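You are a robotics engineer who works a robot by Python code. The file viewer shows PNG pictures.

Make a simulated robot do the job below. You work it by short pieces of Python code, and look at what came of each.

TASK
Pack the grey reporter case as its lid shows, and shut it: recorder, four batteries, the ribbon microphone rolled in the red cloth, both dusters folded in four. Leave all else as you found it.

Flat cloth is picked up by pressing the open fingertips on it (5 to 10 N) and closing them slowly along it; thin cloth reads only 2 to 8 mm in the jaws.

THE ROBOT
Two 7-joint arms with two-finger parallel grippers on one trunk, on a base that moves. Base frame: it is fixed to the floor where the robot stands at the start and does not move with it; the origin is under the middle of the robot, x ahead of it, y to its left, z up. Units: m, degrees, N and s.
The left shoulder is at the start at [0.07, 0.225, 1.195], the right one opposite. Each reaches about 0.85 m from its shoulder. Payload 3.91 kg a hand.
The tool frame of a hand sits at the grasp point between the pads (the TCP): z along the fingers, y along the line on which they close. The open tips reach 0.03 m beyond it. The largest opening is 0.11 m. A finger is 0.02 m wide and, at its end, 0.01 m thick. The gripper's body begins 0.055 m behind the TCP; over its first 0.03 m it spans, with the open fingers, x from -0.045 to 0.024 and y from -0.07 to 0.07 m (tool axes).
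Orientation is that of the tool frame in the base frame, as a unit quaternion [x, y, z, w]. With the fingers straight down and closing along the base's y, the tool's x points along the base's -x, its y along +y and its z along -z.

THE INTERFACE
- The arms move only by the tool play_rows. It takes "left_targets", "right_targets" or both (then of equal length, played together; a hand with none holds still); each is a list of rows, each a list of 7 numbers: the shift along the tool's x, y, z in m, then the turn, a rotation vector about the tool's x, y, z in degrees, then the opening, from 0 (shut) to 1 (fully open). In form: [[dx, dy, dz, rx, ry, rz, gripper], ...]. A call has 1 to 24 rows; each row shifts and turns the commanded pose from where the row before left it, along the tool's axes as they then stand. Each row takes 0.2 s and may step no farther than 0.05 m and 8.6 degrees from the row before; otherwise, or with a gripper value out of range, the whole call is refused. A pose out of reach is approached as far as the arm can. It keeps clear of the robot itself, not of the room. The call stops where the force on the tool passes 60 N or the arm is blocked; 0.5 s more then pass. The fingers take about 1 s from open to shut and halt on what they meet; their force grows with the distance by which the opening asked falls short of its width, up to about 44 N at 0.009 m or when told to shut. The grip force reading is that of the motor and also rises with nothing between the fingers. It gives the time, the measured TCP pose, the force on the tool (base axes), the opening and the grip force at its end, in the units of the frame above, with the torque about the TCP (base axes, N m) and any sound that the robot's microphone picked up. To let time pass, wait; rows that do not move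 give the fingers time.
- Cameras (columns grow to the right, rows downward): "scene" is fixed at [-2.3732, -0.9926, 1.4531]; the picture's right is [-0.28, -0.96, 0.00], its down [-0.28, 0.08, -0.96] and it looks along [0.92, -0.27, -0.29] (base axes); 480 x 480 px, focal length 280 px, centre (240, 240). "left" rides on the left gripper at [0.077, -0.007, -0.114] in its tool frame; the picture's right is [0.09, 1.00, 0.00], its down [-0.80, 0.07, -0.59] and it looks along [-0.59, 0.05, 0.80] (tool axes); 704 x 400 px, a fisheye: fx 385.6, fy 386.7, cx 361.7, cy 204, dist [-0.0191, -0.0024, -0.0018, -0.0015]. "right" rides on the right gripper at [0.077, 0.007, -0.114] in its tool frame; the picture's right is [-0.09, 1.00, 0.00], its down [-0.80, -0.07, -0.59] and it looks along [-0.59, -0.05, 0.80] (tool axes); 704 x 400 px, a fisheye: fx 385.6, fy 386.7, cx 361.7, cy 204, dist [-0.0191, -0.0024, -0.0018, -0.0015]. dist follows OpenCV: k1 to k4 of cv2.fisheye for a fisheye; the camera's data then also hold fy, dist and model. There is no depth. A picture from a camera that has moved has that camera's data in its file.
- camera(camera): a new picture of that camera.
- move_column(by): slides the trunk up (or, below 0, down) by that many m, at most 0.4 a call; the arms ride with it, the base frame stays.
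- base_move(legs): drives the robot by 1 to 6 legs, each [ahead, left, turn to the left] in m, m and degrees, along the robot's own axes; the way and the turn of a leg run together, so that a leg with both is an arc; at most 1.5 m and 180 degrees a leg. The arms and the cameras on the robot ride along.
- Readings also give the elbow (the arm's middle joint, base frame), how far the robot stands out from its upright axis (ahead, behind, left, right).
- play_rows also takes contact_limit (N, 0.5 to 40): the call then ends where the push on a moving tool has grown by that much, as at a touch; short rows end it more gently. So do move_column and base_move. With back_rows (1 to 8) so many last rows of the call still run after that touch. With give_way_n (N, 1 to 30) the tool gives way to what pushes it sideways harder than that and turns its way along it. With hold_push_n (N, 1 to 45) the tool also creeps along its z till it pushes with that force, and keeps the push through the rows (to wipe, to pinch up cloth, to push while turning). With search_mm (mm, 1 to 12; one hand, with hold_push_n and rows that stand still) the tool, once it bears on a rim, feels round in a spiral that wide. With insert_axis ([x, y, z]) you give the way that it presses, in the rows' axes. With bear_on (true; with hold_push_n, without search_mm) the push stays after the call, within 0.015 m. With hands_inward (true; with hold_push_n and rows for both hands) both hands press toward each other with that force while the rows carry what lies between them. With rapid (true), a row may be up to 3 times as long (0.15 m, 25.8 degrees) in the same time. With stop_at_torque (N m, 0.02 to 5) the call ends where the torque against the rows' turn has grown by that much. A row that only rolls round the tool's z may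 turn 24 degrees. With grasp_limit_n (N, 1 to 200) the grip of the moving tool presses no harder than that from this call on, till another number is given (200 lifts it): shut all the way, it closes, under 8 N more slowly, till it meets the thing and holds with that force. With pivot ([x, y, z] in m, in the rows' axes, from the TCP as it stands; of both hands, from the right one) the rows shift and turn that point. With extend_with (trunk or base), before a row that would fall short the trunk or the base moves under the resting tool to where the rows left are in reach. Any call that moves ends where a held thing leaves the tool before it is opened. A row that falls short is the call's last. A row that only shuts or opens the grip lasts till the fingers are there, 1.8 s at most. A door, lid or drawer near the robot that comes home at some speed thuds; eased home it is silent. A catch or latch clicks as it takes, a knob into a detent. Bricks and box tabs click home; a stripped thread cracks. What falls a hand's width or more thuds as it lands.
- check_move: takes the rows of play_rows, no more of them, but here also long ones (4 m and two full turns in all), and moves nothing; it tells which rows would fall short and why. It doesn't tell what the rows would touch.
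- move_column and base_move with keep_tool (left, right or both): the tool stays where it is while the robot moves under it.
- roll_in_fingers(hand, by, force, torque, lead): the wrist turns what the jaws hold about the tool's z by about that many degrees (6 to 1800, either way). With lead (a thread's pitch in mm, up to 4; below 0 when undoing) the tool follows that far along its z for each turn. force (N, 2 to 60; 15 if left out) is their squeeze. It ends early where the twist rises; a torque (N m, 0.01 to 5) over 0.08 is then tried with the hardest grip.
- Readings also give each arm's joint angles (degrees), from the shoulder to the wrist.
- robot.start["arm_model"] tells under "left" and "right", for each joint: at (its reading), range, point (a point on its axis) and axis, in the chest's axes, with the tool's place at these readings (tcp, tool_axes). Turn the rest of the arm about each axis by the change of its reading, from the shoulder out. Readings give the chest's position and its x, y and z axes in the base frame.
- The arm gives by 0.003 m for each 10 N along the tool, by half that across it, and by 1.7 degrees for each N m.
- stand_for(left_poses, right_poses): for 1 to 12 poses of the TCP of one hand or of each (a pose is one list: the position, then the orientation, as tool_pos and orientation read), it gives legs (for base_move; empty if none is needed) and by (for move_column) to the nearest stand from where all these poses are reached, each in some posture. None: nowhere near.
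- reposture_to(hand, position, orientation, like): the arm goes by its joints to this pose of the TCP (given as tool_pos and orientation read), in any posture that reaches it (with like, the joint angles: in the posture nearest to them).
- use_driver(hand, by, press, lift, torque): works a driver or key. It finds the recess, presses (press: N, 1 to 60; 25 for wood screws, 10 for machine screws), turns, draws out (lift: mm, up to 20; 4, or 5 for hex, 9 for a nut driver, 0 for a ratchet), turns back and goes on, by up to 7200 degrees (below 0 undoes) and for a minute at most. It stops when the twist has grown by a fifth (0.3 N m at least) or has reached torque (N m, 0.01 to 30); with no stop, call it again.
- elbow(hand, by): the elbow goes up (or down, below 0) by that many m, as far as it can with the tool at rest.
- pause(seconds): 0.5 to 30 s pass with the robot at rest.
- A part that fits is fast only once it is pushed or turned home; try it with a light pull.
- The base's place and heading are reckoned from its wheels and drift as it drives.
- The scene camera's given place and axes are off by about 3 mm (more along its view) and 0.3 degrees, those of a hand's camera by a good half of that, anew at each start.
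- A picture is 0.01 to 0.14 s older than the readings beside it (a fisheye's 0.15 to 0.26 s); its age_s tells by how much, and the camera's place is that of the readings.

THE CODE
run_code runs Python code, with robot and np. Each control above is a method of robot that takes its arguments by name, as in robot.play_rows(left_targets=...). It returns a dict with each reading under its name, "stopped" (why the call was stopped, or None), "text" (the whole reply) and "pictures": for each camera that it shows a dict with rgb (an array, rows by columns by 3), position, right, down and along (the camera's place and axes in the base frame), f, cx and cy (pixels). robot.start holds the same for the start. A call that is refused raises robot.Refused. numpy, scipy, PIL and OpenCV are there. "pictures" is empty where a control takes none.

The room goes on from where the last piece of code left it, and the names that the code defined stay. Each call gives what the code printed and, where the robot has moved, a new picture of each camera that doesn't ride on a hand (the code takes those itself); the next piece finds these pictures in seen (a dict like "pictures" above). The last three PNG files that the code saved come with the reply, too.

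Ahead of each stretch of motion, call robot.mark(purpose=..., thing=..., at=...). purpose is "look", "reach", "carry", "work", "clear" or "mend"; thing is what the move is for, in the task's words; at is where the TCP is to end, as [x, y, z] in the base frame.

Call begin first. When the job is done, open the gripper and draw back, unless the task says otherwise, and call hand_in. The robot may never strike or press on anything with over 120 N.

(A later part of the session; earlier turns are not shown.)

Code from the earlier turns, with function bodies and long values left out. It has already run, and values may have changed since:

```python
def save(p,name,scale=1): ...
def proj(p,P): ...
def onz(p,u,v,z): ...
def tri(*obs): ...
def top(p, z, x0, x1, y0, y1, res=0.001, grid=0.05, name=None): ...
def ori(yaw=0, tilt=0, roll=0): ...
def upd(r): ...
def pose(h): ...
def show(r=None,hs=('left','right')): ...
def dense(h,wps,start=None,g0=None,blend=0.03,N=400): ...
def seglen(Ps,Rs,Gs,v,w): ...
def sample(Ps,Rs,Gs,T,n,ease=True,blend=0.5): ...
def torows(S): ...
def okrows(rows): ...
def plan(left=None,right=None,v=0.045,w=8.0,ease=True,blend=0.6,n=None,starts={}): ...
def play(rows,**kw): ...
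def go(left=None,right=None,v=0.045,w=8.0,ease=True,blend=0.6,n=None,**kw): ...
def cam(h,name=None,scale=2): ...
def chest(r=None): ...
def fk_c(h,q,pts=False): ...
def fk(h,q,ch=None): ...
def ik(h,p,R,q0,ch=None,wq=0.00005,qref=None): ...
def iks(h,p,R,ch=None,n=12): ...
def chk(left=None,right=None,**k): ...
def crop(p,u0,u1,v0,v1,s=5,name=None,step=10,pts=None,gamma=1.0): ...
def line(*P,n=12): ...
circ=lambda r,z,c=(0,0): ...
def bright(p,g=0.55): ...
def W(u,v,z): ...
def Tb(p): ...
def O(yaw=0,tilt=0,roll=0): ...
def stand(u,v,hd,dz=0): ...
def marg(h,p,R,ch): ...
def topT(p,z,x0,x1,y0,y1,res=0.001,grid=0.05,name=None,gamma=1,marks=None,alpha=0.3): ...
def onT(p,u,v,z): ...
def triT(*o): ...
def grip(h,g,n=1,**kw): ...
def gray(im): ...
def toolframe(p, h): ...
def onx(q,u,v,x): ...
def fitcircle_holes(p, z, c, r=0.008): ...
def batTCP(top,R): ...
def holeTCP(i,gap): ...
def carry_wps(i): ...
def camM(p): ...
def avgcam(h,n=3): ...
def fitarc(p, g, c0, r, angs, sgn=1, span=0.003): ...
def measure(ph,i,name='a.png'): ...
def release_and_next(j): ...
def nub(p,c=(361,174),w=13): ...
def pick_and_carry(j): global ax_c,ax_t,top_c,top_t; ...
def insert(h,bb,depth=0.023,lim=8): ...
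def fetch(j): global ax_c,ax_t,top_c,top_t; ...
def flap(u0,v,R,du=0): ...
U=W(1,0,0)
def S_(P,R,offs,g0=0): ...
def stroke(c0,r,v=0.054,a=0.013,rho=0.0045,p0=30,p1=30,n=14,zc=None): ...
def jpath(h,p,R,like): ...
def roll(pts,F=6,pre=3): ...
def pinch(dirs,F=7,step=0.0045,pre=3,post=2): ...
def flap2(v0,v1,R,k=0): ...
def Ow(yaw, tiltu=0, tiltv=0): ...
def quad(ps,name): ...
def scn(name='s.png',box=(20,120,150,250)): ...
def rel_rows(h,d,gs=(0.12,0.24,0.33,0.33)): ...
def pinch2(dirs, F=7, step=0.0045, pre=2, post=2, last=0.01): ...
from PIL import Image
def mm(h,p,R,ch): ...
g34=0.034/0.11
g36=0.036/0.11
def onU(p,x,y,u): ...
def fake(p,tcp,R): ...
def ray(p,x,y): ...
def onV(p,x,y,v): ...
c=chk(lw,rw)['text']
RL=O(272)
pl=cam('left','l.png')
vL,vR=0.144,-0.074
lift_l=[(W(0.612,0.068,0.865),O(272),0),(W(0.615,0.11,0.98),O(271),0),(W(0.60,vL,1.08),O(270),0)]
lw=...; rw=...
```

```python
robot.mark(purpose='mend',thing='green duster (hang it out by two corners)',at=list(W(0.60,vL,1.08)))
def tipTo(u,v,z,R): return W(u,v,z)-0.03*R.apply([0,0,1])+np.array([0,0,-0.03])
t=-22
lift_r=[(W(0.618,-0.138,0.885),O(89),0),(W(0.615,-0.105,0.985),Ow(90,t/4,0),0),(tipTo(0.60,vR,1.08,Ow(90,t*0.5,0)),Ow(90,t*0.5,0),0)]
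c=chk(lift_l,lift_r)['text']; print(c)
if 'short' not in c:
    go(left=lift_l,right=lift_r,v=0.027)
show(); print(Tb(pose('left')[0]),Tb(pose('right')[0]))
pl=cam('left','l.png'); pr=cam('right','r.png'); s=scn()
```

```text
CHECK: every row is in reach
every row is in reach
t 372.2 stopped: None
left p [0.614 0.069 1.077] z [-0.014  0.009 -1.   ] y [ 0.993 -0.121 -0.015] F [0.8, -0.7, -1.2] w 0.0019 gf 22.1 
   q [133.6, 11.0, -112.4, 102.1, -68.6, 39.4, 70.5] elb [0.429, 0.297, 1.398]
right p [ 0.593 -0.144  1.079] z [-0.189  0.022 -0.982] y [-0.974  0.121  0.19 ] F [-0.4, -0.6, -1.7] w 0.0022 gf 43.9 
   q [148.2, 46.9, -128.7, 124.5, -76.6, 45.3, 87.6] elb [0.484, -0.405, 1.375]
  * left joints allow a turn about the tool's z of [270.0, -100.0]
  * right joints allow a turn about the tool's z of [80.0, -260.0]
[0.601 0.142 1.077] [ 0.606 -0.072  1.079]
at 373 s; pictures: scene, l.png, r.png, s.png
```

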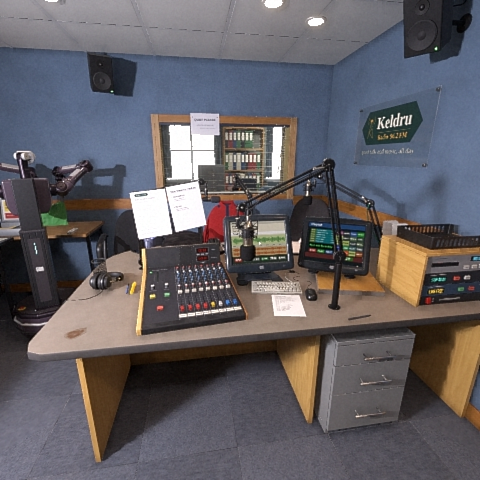

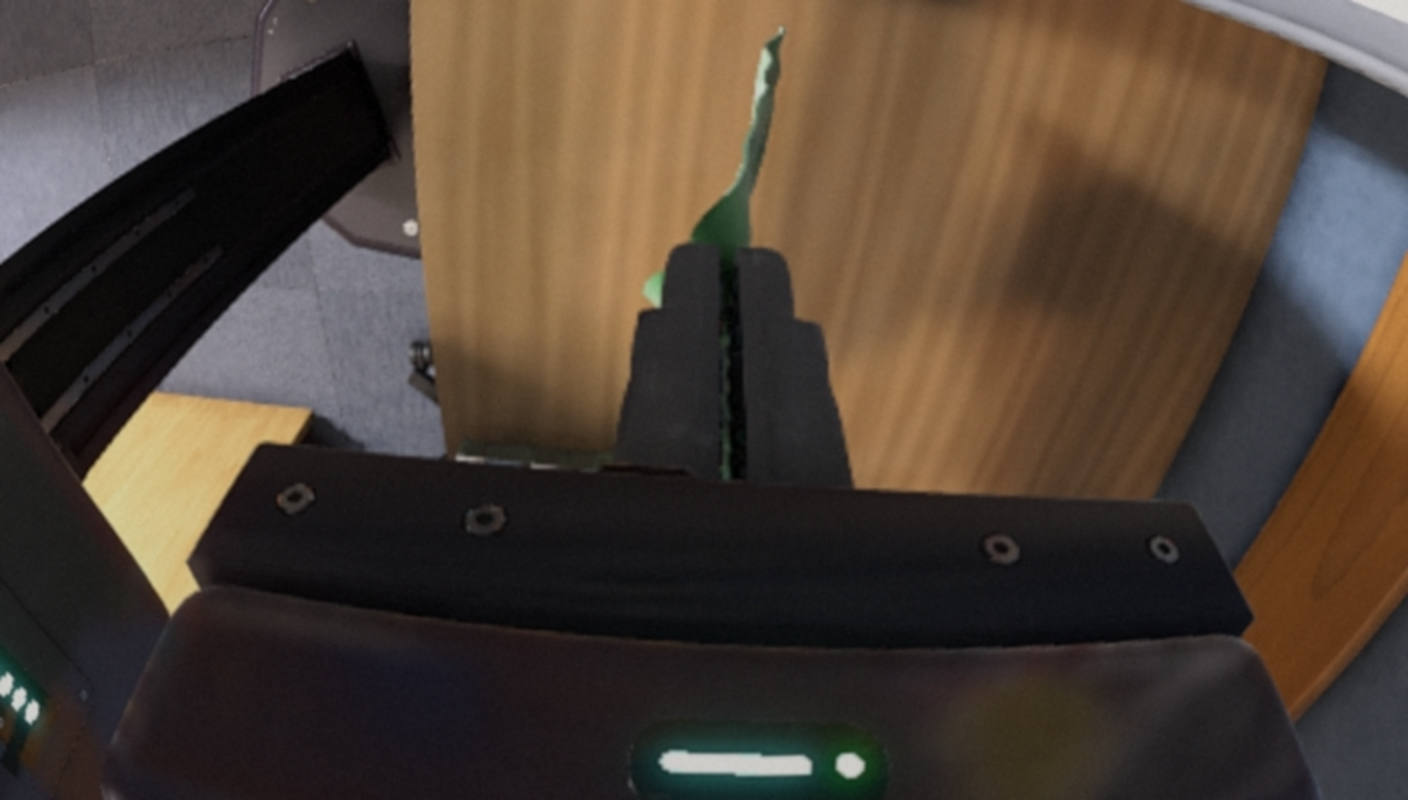

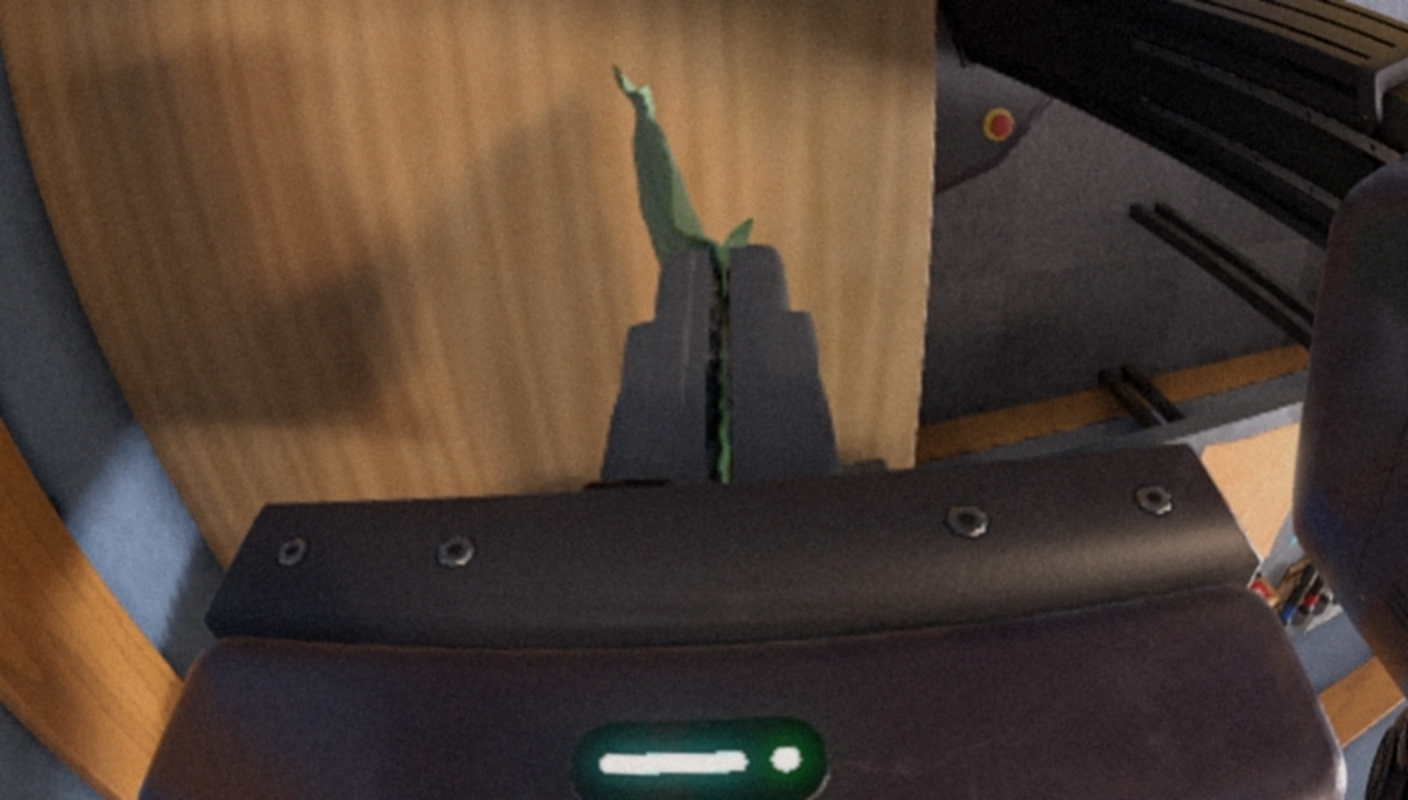

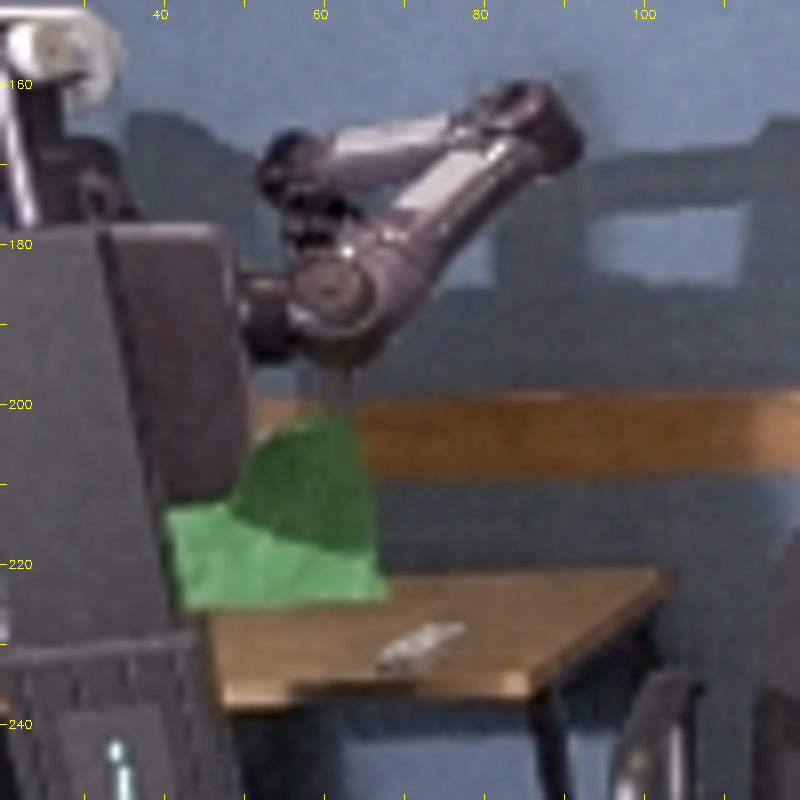

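```python
robot.mark(purpose='work',thing='green duster (lay it out flat)',at=list(W(0.70,vL,0.852)))
prof=[(0.54,1.068),(0.504,1.05),(0.504,1.035),(0.534,1.007),(0.62,0.93),(0.70,0.852)]
tl=[0.9,1,1,1,0.6,0]
lw=[(W(u,vL,z),O(270),0) for u,z in prof]
rw=[(tipTo(u,vR,z,Ow(90,t*k,0)),Ow(90,t*k,0),0) for (u,z),k in zip(prof,tl)]
c=chk(lw,rw)['text']; print(c)
if 'short' not in c:
    go(left=lw,right=rw,v=0.02)
show(); print(Tb(pose('left')[0]),Tb(pose('right')[0]))
pl=cam('left','l.png'); pr=cam('right','r.png')
a=topT(pl,0.7815,0.46,0.76,-0.14,0.21,res=0.0005,grid=0.02,name='t1.png',gamma=0.8)
b=topT(pr,0.7815,0.46,0.76,-0.14,0.21,res=0.0005,grid=0.02,name='t2.png',gamma=0.8)
im=Image.new('RGB',(1400,600)); im.paste(Image.open('t1.png'),(0,0)); im.paste(Image.open('t2.png'),(700,0)); im.save('t.png')
pl=cam('left','l.png'); pr=cam('right','r.png')
```

```text
CHECK: every row is in reach
every row is in reach
t 378.0 stopped: None
left p [0.713 0.059 0.852] z [ 0.     0.006 -1.   ] y [ 0.993 -0.121 -0.   ] F [1.5, 0.9, -0.1] w 0.0019 gf 22.0 
   q [103.9, -5.1, -128.9, 73.3, -54.5, 23.7, 61.9] elb [0.516, 0.233, 1.256]
right p [ 0.686 -0.158  0.852] z [-0.003 -0.003 -1.   ] y [-0.993  0.116  0.003] F [0.1, 0.8, 0.4] w 0.0022 gf 44.1 
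   q [105.3, 47.6, -125.4, 108.1, -64.3, 2.4, 76.8] elb [0.568, -0.389, 1.242]
  * left joints allow a turn about the tool's z of [250.0, -130.0]
  * right joints allow a turn about the tool's z of [100.0, -250.0]
[0.701 0.144 0.852] [ 0.7   -0.075  0.852]
at 378 s; pictures: scene, t.png, l.png, r.png
```

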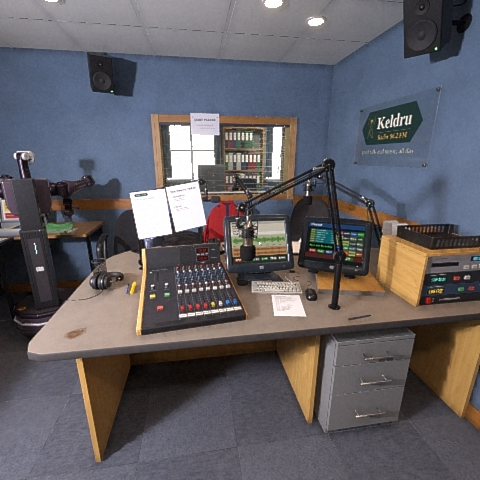

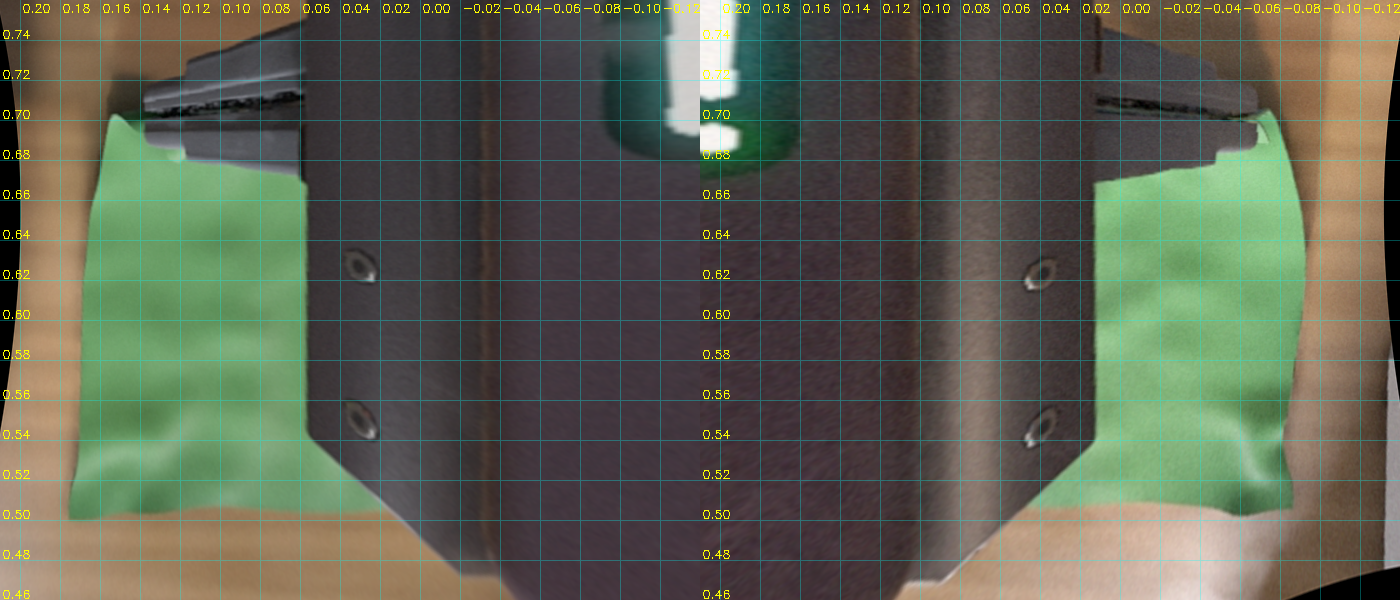

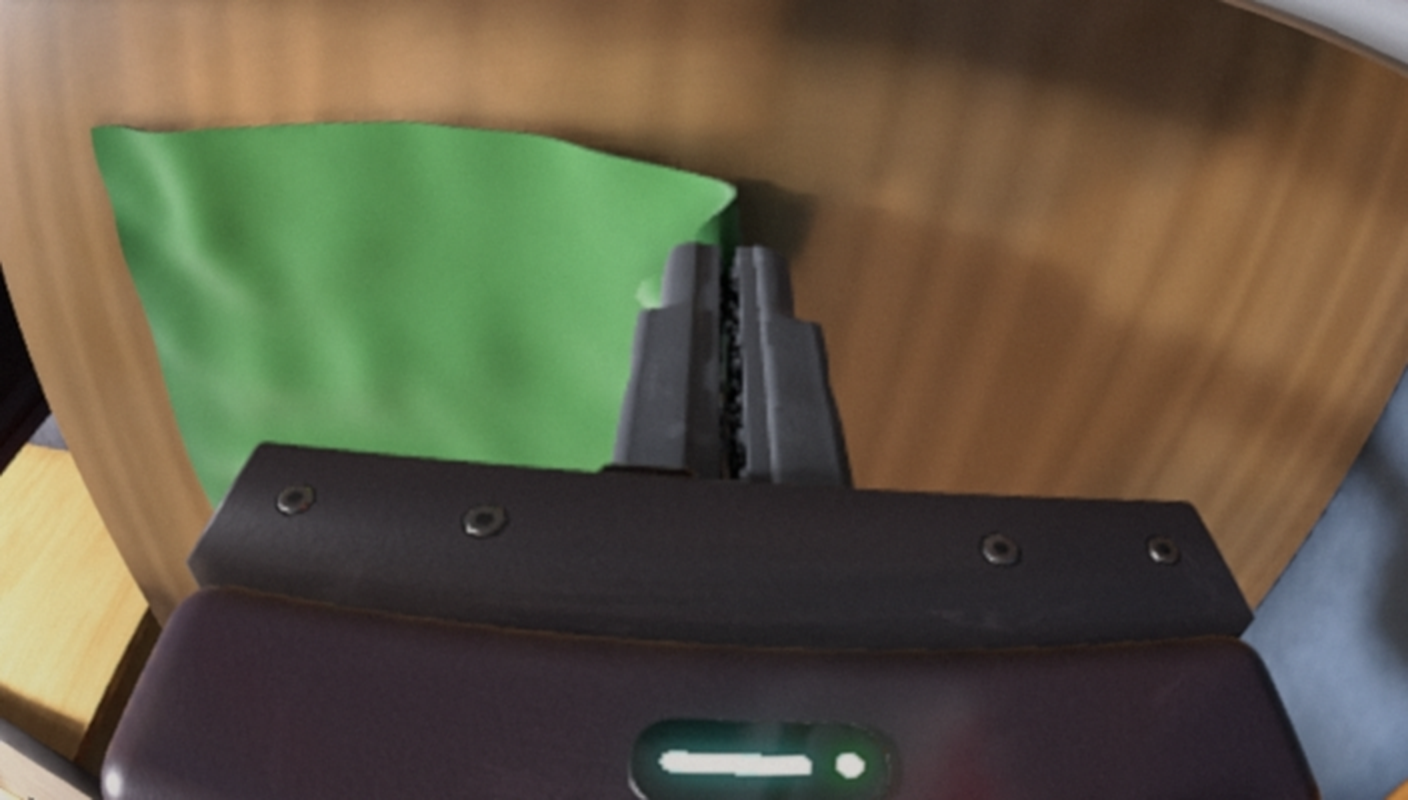

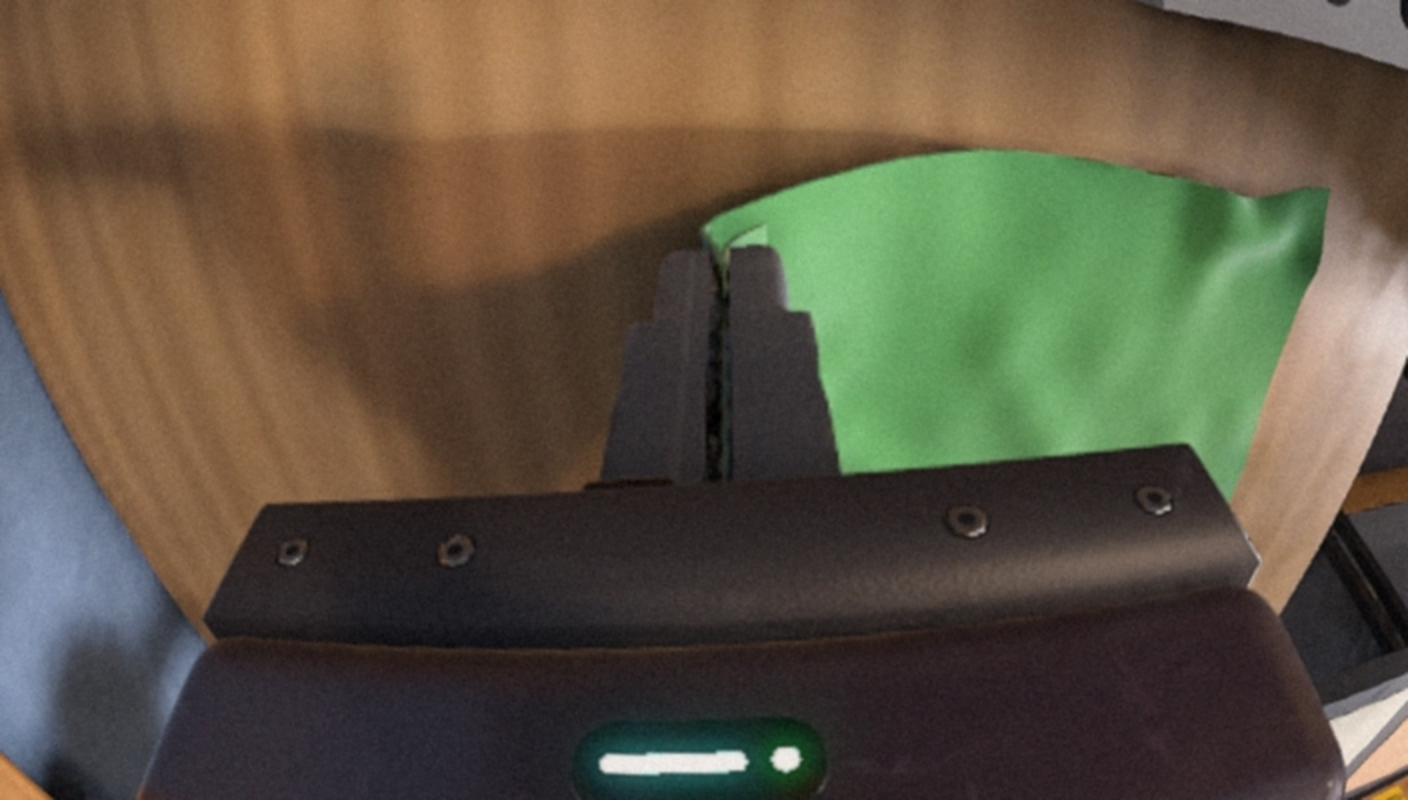

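```python
robot.mark(purpose='work',thing='green duster (first fold)',at=list(W(0.543,0.153,0.815)))
lw=[(W(u,v,z),O(270.5),0) for u,v,z in [(0.66,0.146,0.868),(0.603,0.149,0.862),(0.561,0.152,0.838),(0.544,0.153,0.8165)]]
rw=[(W(u,v,z),O(90.5),0) for u,v,z in [(0.662,-0.073,0.868),(0.607,-0.071,0.862),(0.566,-0.069,0.838),(0.549,-0.069,0.8165)]]
c=chk(lw+[(W(0.528,0.153,0.8134),O(270.5),0)],rw+[(W(0.533,-0.069,0.8134),O(90.5),0)])['text']; print(c)
if 'short' not in c:
    go(left=lw,right=rw,v=0.016)
    show(); print(Tb(pose('left')[0]),Tb(pose('right')[0]))
pl=cam('left','l.png'); pr=cam('right','r.png')
```

```text
CHECK: every row is in reach
every row is in reach
t 381.0 stopped: None
left p [0.558 0.086 0.816] z [-0.    -0.003 -1.   ] y [ 0.993 -0.116  0.   ] F [1.7, -0.1, 1.8] w 0.0019 gf 22.2 
   q [103.2, 10.1, -127.3, 109.4, -52.8, 1.3, 76.5] elb [0.5, 0.311, 1.253]
right p [ 0.537 -0.134  0.816] z [-0.001 -0.001 -1.   ] y [-0.993  0.116  0.001] F [0.6, -1.0, 1.8] w 0.0022 gf 44.1 
   q [94.8, 48.3, -123.7, 130.8, -64.3, -16.7, 96.7] elb [0.57, -0.391, 1.204]
  * left joints allow a turn about the tool's z of [260.0, -110.0]
  * right joints allow a turn about the tool's z of [80.0, -270.0]
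[0.544 0.153 0.816] [ 0.549 -0.069  0.816]
at 381 s; pictures: scene, l.png, r.png
```

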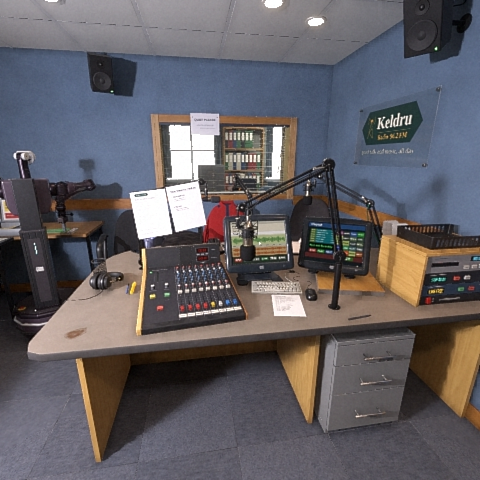

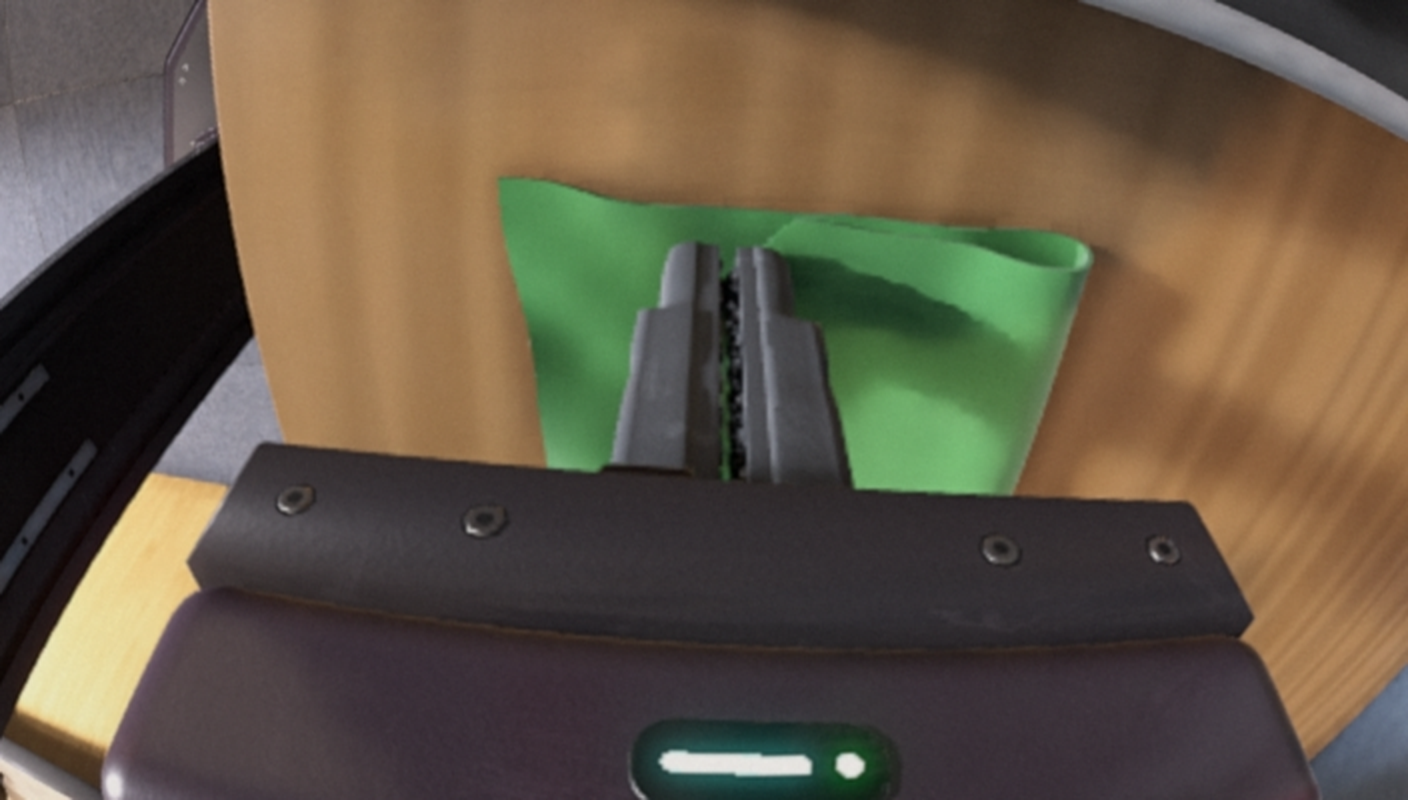

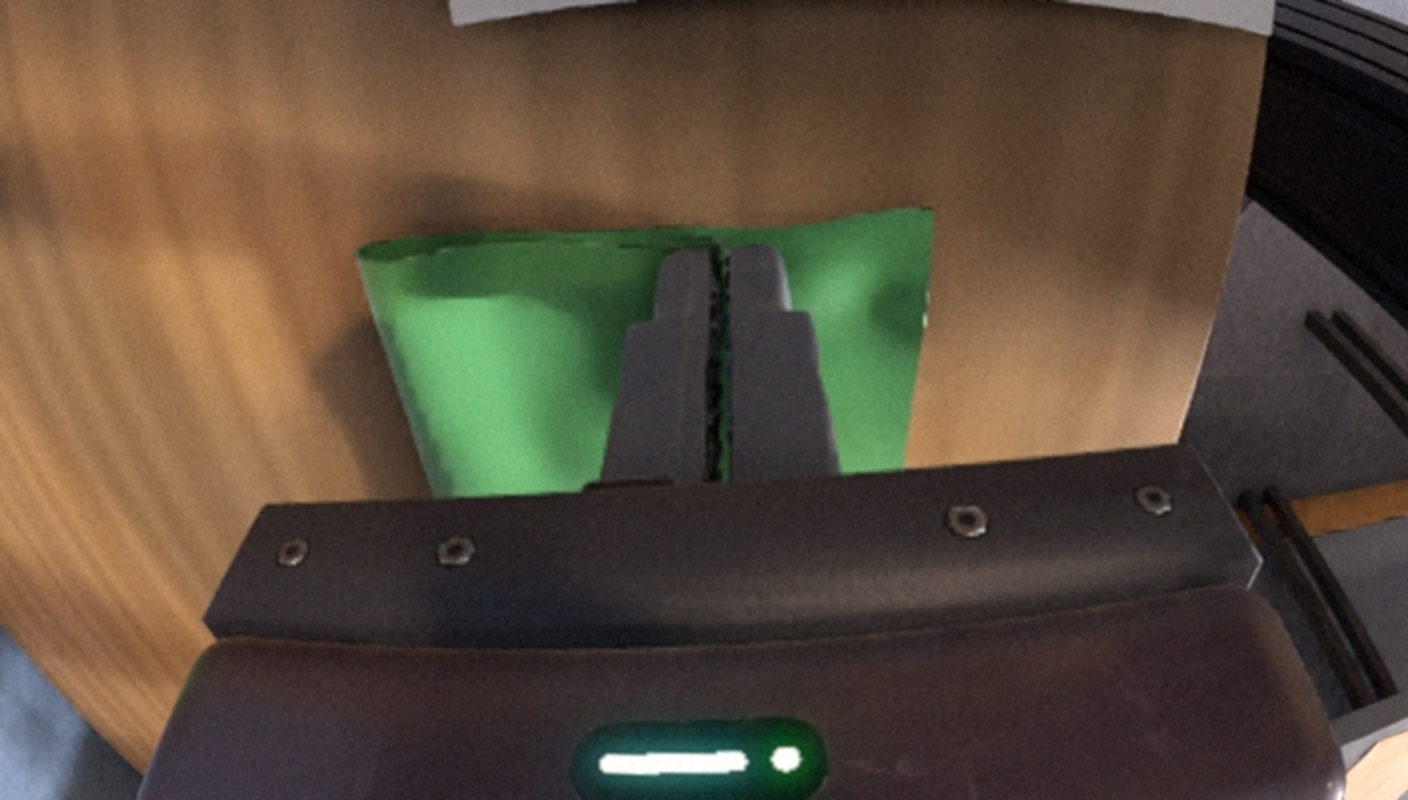

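```python
robot.mark(purpose='clear',thing='green duster (corners)',at=list(W(0.528,0.153,0.8138)))
p0L,p0R=pose('left')[0],pose('right')[0]
RLq,RRq=O(270.5),O(90.5)
pL=W(0.543,0.153,0.8136); pR=W(0.548,-0.069,0.8136)
ws=[0,0.013,0.018,0.023,0.028,0.034,0.034]; fr=[0,0,0.33,0.5,0.67,0.84,1.0]
SL=[(p0L,RLq,0)]+[(pL-U*0.016*f,RLq,w/0.11) for w,f in zip(ws,fr)]
SR=[(p0R,RRq,0)]+[(pR-U*0.016*f,RRq,w/0.11) for w,f in zip(ws,fr)]
play({'left':torows(SL),'right':torows(SR)})
show(); print(Tb(pose('left')[0]),Tb(pose('right')[0]))
pl=cam('left','l.png'); pr=cam('right','r.png')
```

```text
t 387.5 stopped: None
left p [0.542 0.088 0.814] z [ 0.008 -0.006 -1.   ] y [ 0.993 -0.116  0.009] F [2.7, -0.8, -0.3] w 0.0341 gf 0.7 
   q [102.8, 11.1, -127.4, 112.6, -52.7, -1.4, 78.0] elb [0.499, 0.316, 1.251]
right p [ 0.52  -0.132  0.814] z [ 0.007 -0.002 -1.   ] y [-0.993  0.116 -0.007] F [1.8, -0.5, 3.4] w 0.0343 gf 0.5 
   q [93.4, 47.4, -124.0, 133.0, -64.4, -19.6, 99.5] elb [0.573, -0.387, 1.199]
  * left joints allow a turn about the tool's z of [260.0, -100.0]
  * right joints allow a turn about the tool's z of [70.0, -270.0]
[0.527 0.153 0.814] [ 0.532 -0.069  0.814]
at 388 s; pictures: scene, l.png, r.png
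```

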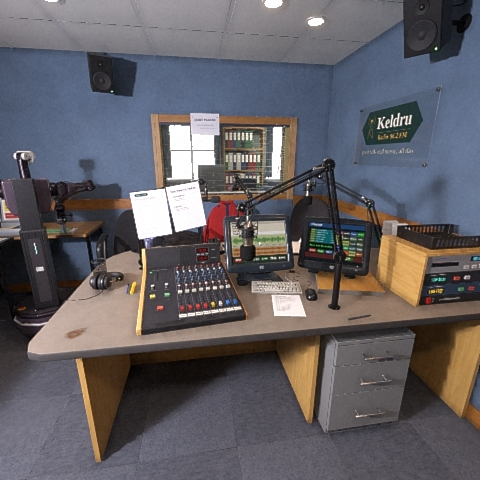

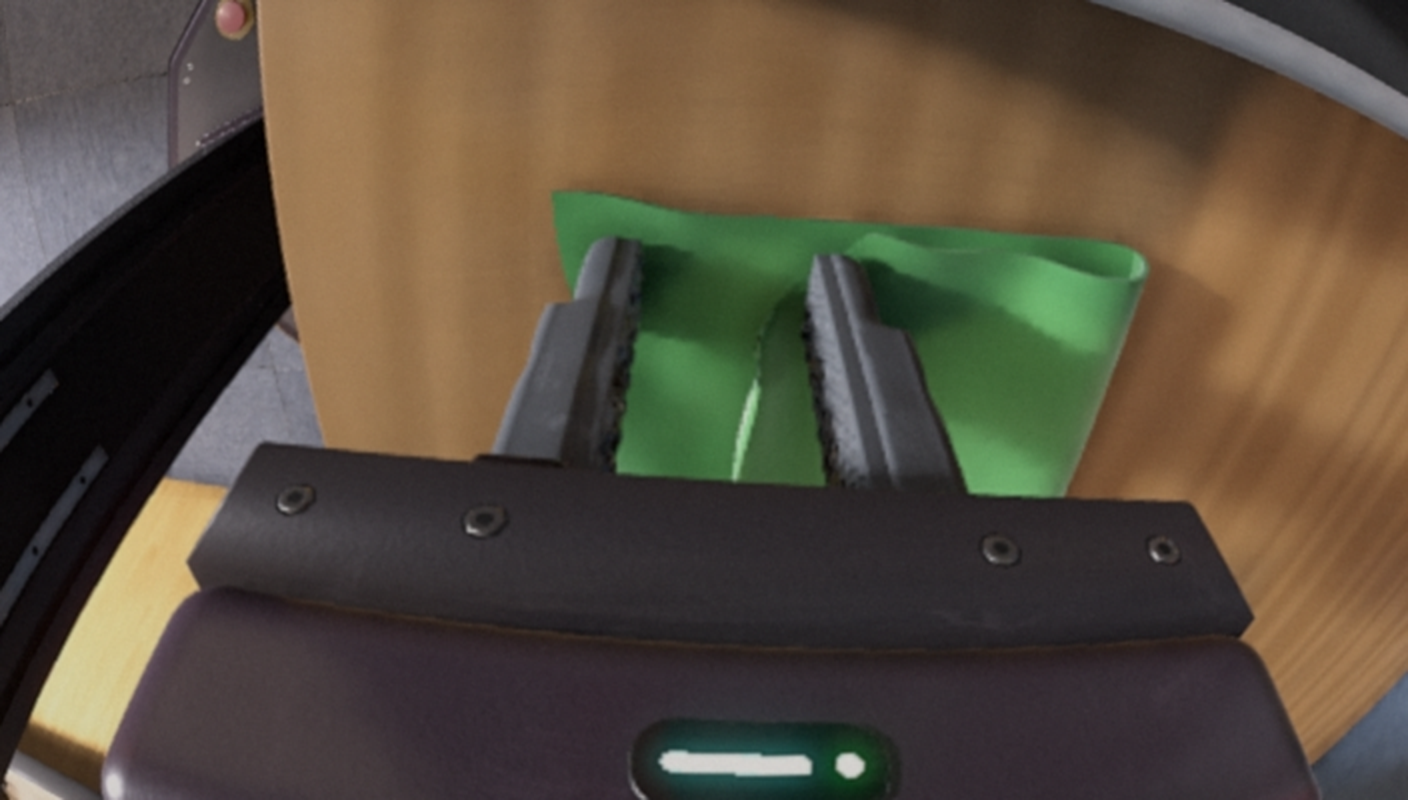

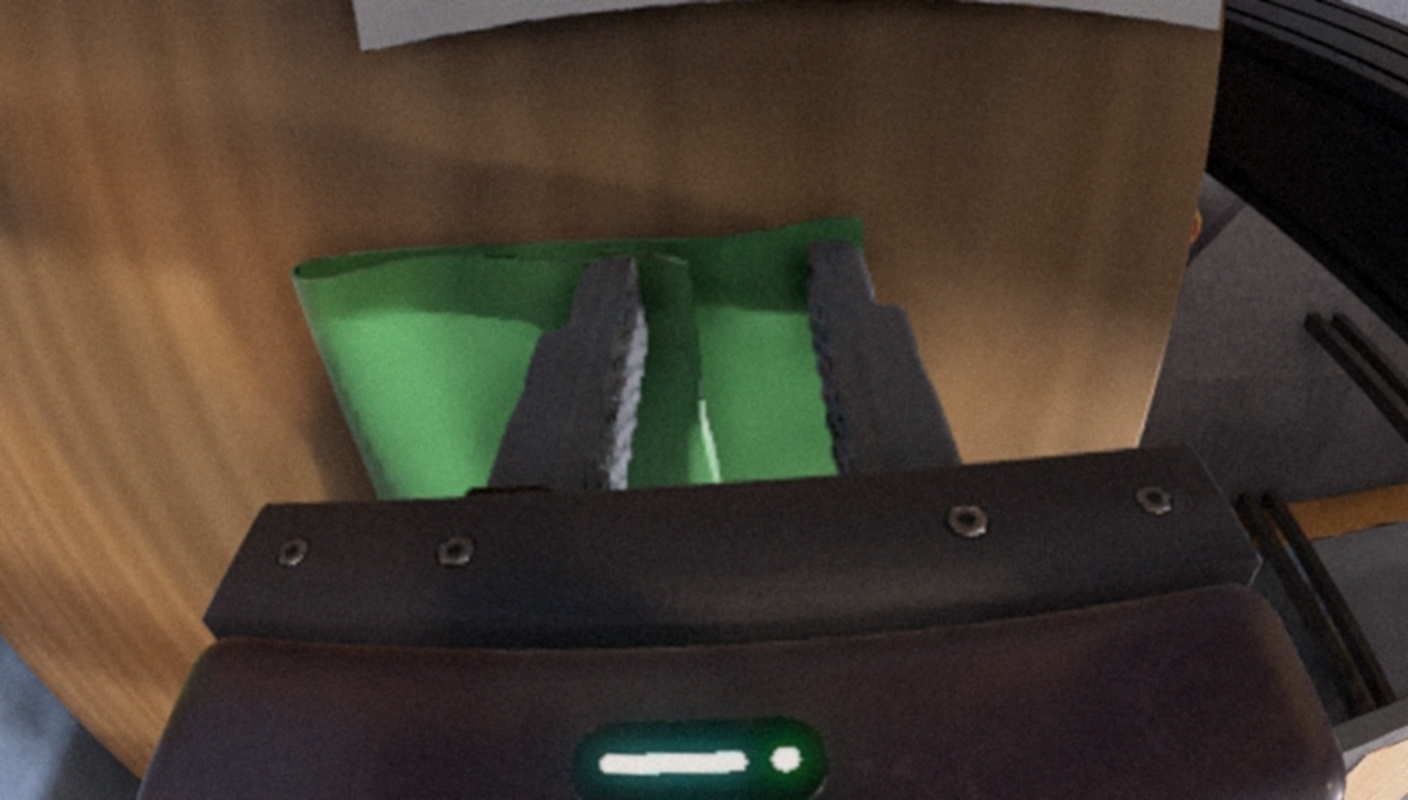

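```python
lw=[(W(0.526,0.153,0.835),RLq,0.036/0.11),(W(0.524,0.150,0.865),RLq,0.05/0.11)]
rw=[(W(0.531,-0.069,0.835),RRq,0.036/0.11),(W(0.531,-0.066,0.865),RRq,0.05/0.11)]
c=chk(lw,rw)['text']; print(c)
if 'short' not in c:
    go(left=lw,right=rw,v=0.02)
show(); print(Tb(pose('left')[0]),Tb(pose('right')[0]))
pl=cam('left','l.png'); pr=cam('right','r.png'); s=scn()
```

```text
CHECK: every row is in reach
every row is in reach
t 388.8 stopped: None
left p [0.538 0.086 0.865] z [-0.003 -0.003 -1.   ] y [ 0.994 -0.11  -0.003] F [1.2, -1.1, -1.9] w 0.0502 gf 0.1 
   q [109.1, 13.3, -122.8, 117.4, -56.7, 4.3, 81.3] elb [0.487, 0.324, 1.285]
right p [ 0.519 -0.129  0.865] z [-0.003 -0.003 -1.   ] y [-0.994  0.11   0.003] F [0.0, 0.6, -0.6] w 0.0504 gf 0.0 
   q [100.0, 48.9, -118.6, 138.5, -71.1, -11.0, 104.7] elb [0.568, -0.393, 1.225]
  * left joints allow a turn about the tool's z of [270.0, -100.0]
  * right joints allow a turn about the tool's z of [70.0, -280.0]
[0.524 0.15  0.865] [ 0.531 -0.066  0.865]
at 389 s; pictures: scene, l.png, r.png, s.png
```

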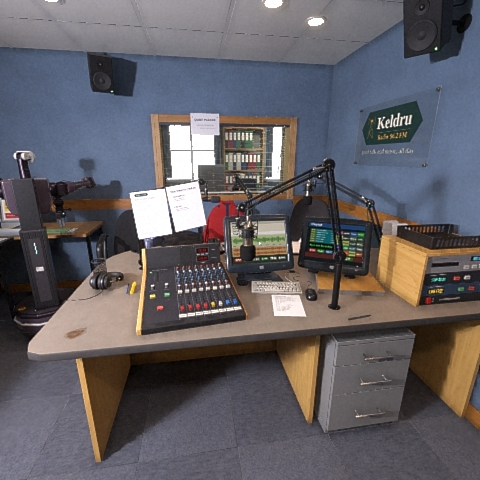

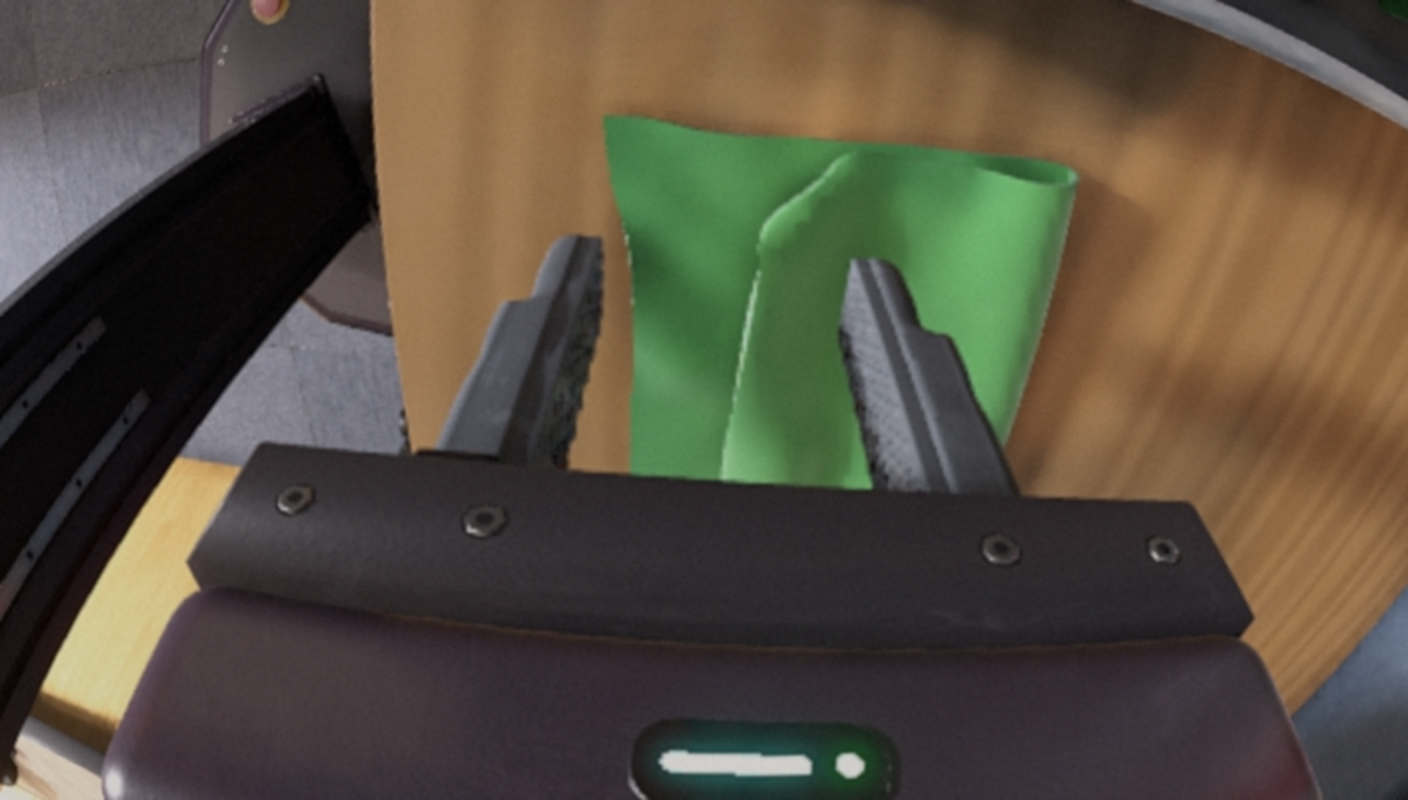

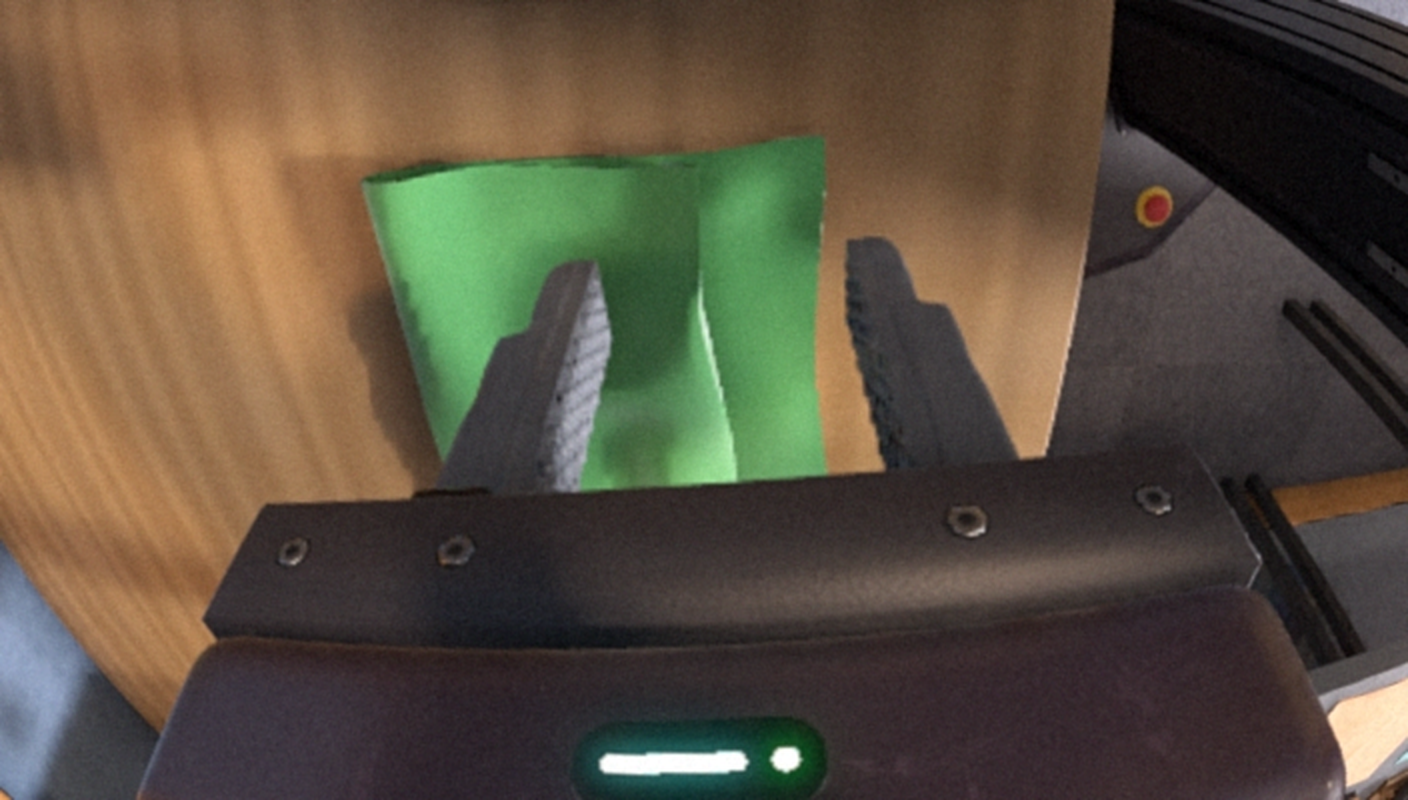

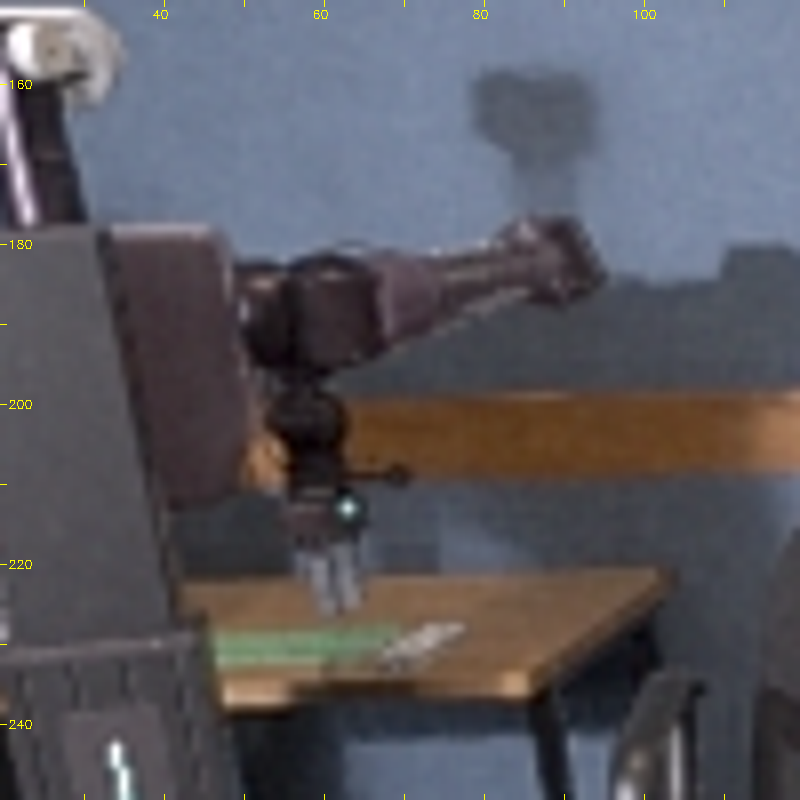

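```python
for px in [(603,116),(630,250),(632,460),(700,130),(850,152),(765,230),(725,470),(1078,178)]:
    print('L',px,onT(pl,px[0]/2,px[1]/2,0.7815))
for px in [(823,138),(820,300),(826,460),(700,155),(700,280),(737,470),(363,180)]:
    print('R',px,onT(pr,px[0]/2,px[1]/2,0.7815))
```

```text
L (603, 116) [0.49  0.172 0.781]
L (630, 250) [0.499 0.133 0.781]
L (632, 460) [0.502 0.056 0.781]
L (700, 130) [0.516 0.17  0.781]
L (850, 152) [0.556 0.168 0.781]
L (765, 230) [0.536 0.143 0.781]
L (725, 470) [0.534 0.055 0.781]
L (1078, 178) [0.624 0.172 0.781]
R (823, 138) [ 0.503 -0.084  0.781]
R (820, 300) [ 0.504 -0.035  0.781]
R (826, 460) [0.503 0.026 0.781]
R (700, 155) [ 0.535 -0.082  0.781]
R (700, 280) [ 0.539 -0.044  0.781]
R (737, 470) [0.533 0.028 0.781]
R (363, 180) [ 0.633 -0.087  0.781]
at 389 s; pictures: none, as the robot has not moved
```

```python
robot.mark(purpose='mend',thing='green duster (tucked hem; take the two bare corners)',at=list(W(0.508,0.146,0.812)))
RL=O(191); RR=O(180)
lw=[(W(0.515,0.147,0.862),O(225),0.04/0.11),(W(0.508,0.1455,0.84),RL,g34),(W(0.508,0.1455,0.8135),RL,g34)]
rw=[(W(0.523,-0.06,0.862),O(140),0.04/0.11),(W(0.516,-0.0545,0.84),RR,g34),(W(0.516,-0.0545,0.8135),RR,g34)]
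c=chk(lw,rw)['text']; print(c)
if 'short' not in c:
    go(left=lw,right=rw,v=0.02)
    show()
pl=cam('left','l.png'); pr=cam('right','r.png')
```

```text
CHECK: every row is in reach
every row is in reach
t 392.6 stopped: None
left p [0.521 0.083 0.814] z [-0.     0.006 -1.   ] y [ 0.072 -0.997 -0.006] F [0.4, 0.8, -1.8] w 0.0341 gf 0.1 
   q [108.9, 4.7, -133.5, 116.2, -45.1, 0.4, 5.9] elb [0.501, 0.283, 1.282]
right p [ 0.506 -0.116  0.814] z [ 0.     0.002 -1.   ] y [-0.12  -0.993 -0.002] F [-0.6, 0.3, 1.2] w 0.0343 gf 0.1 
   q [94.0, 41.9, -124.9, 133.6, -63.4, -19.5, 15.3] elb [0.587, -0.362, 1.203]
  * left joints allow a turn about the tool's z of [180.0, -180.0]
  * right joints allow a turn about the tool's z of [160.0, -190.0]
at 393 s; pictures: scene, l.png, r.png
```

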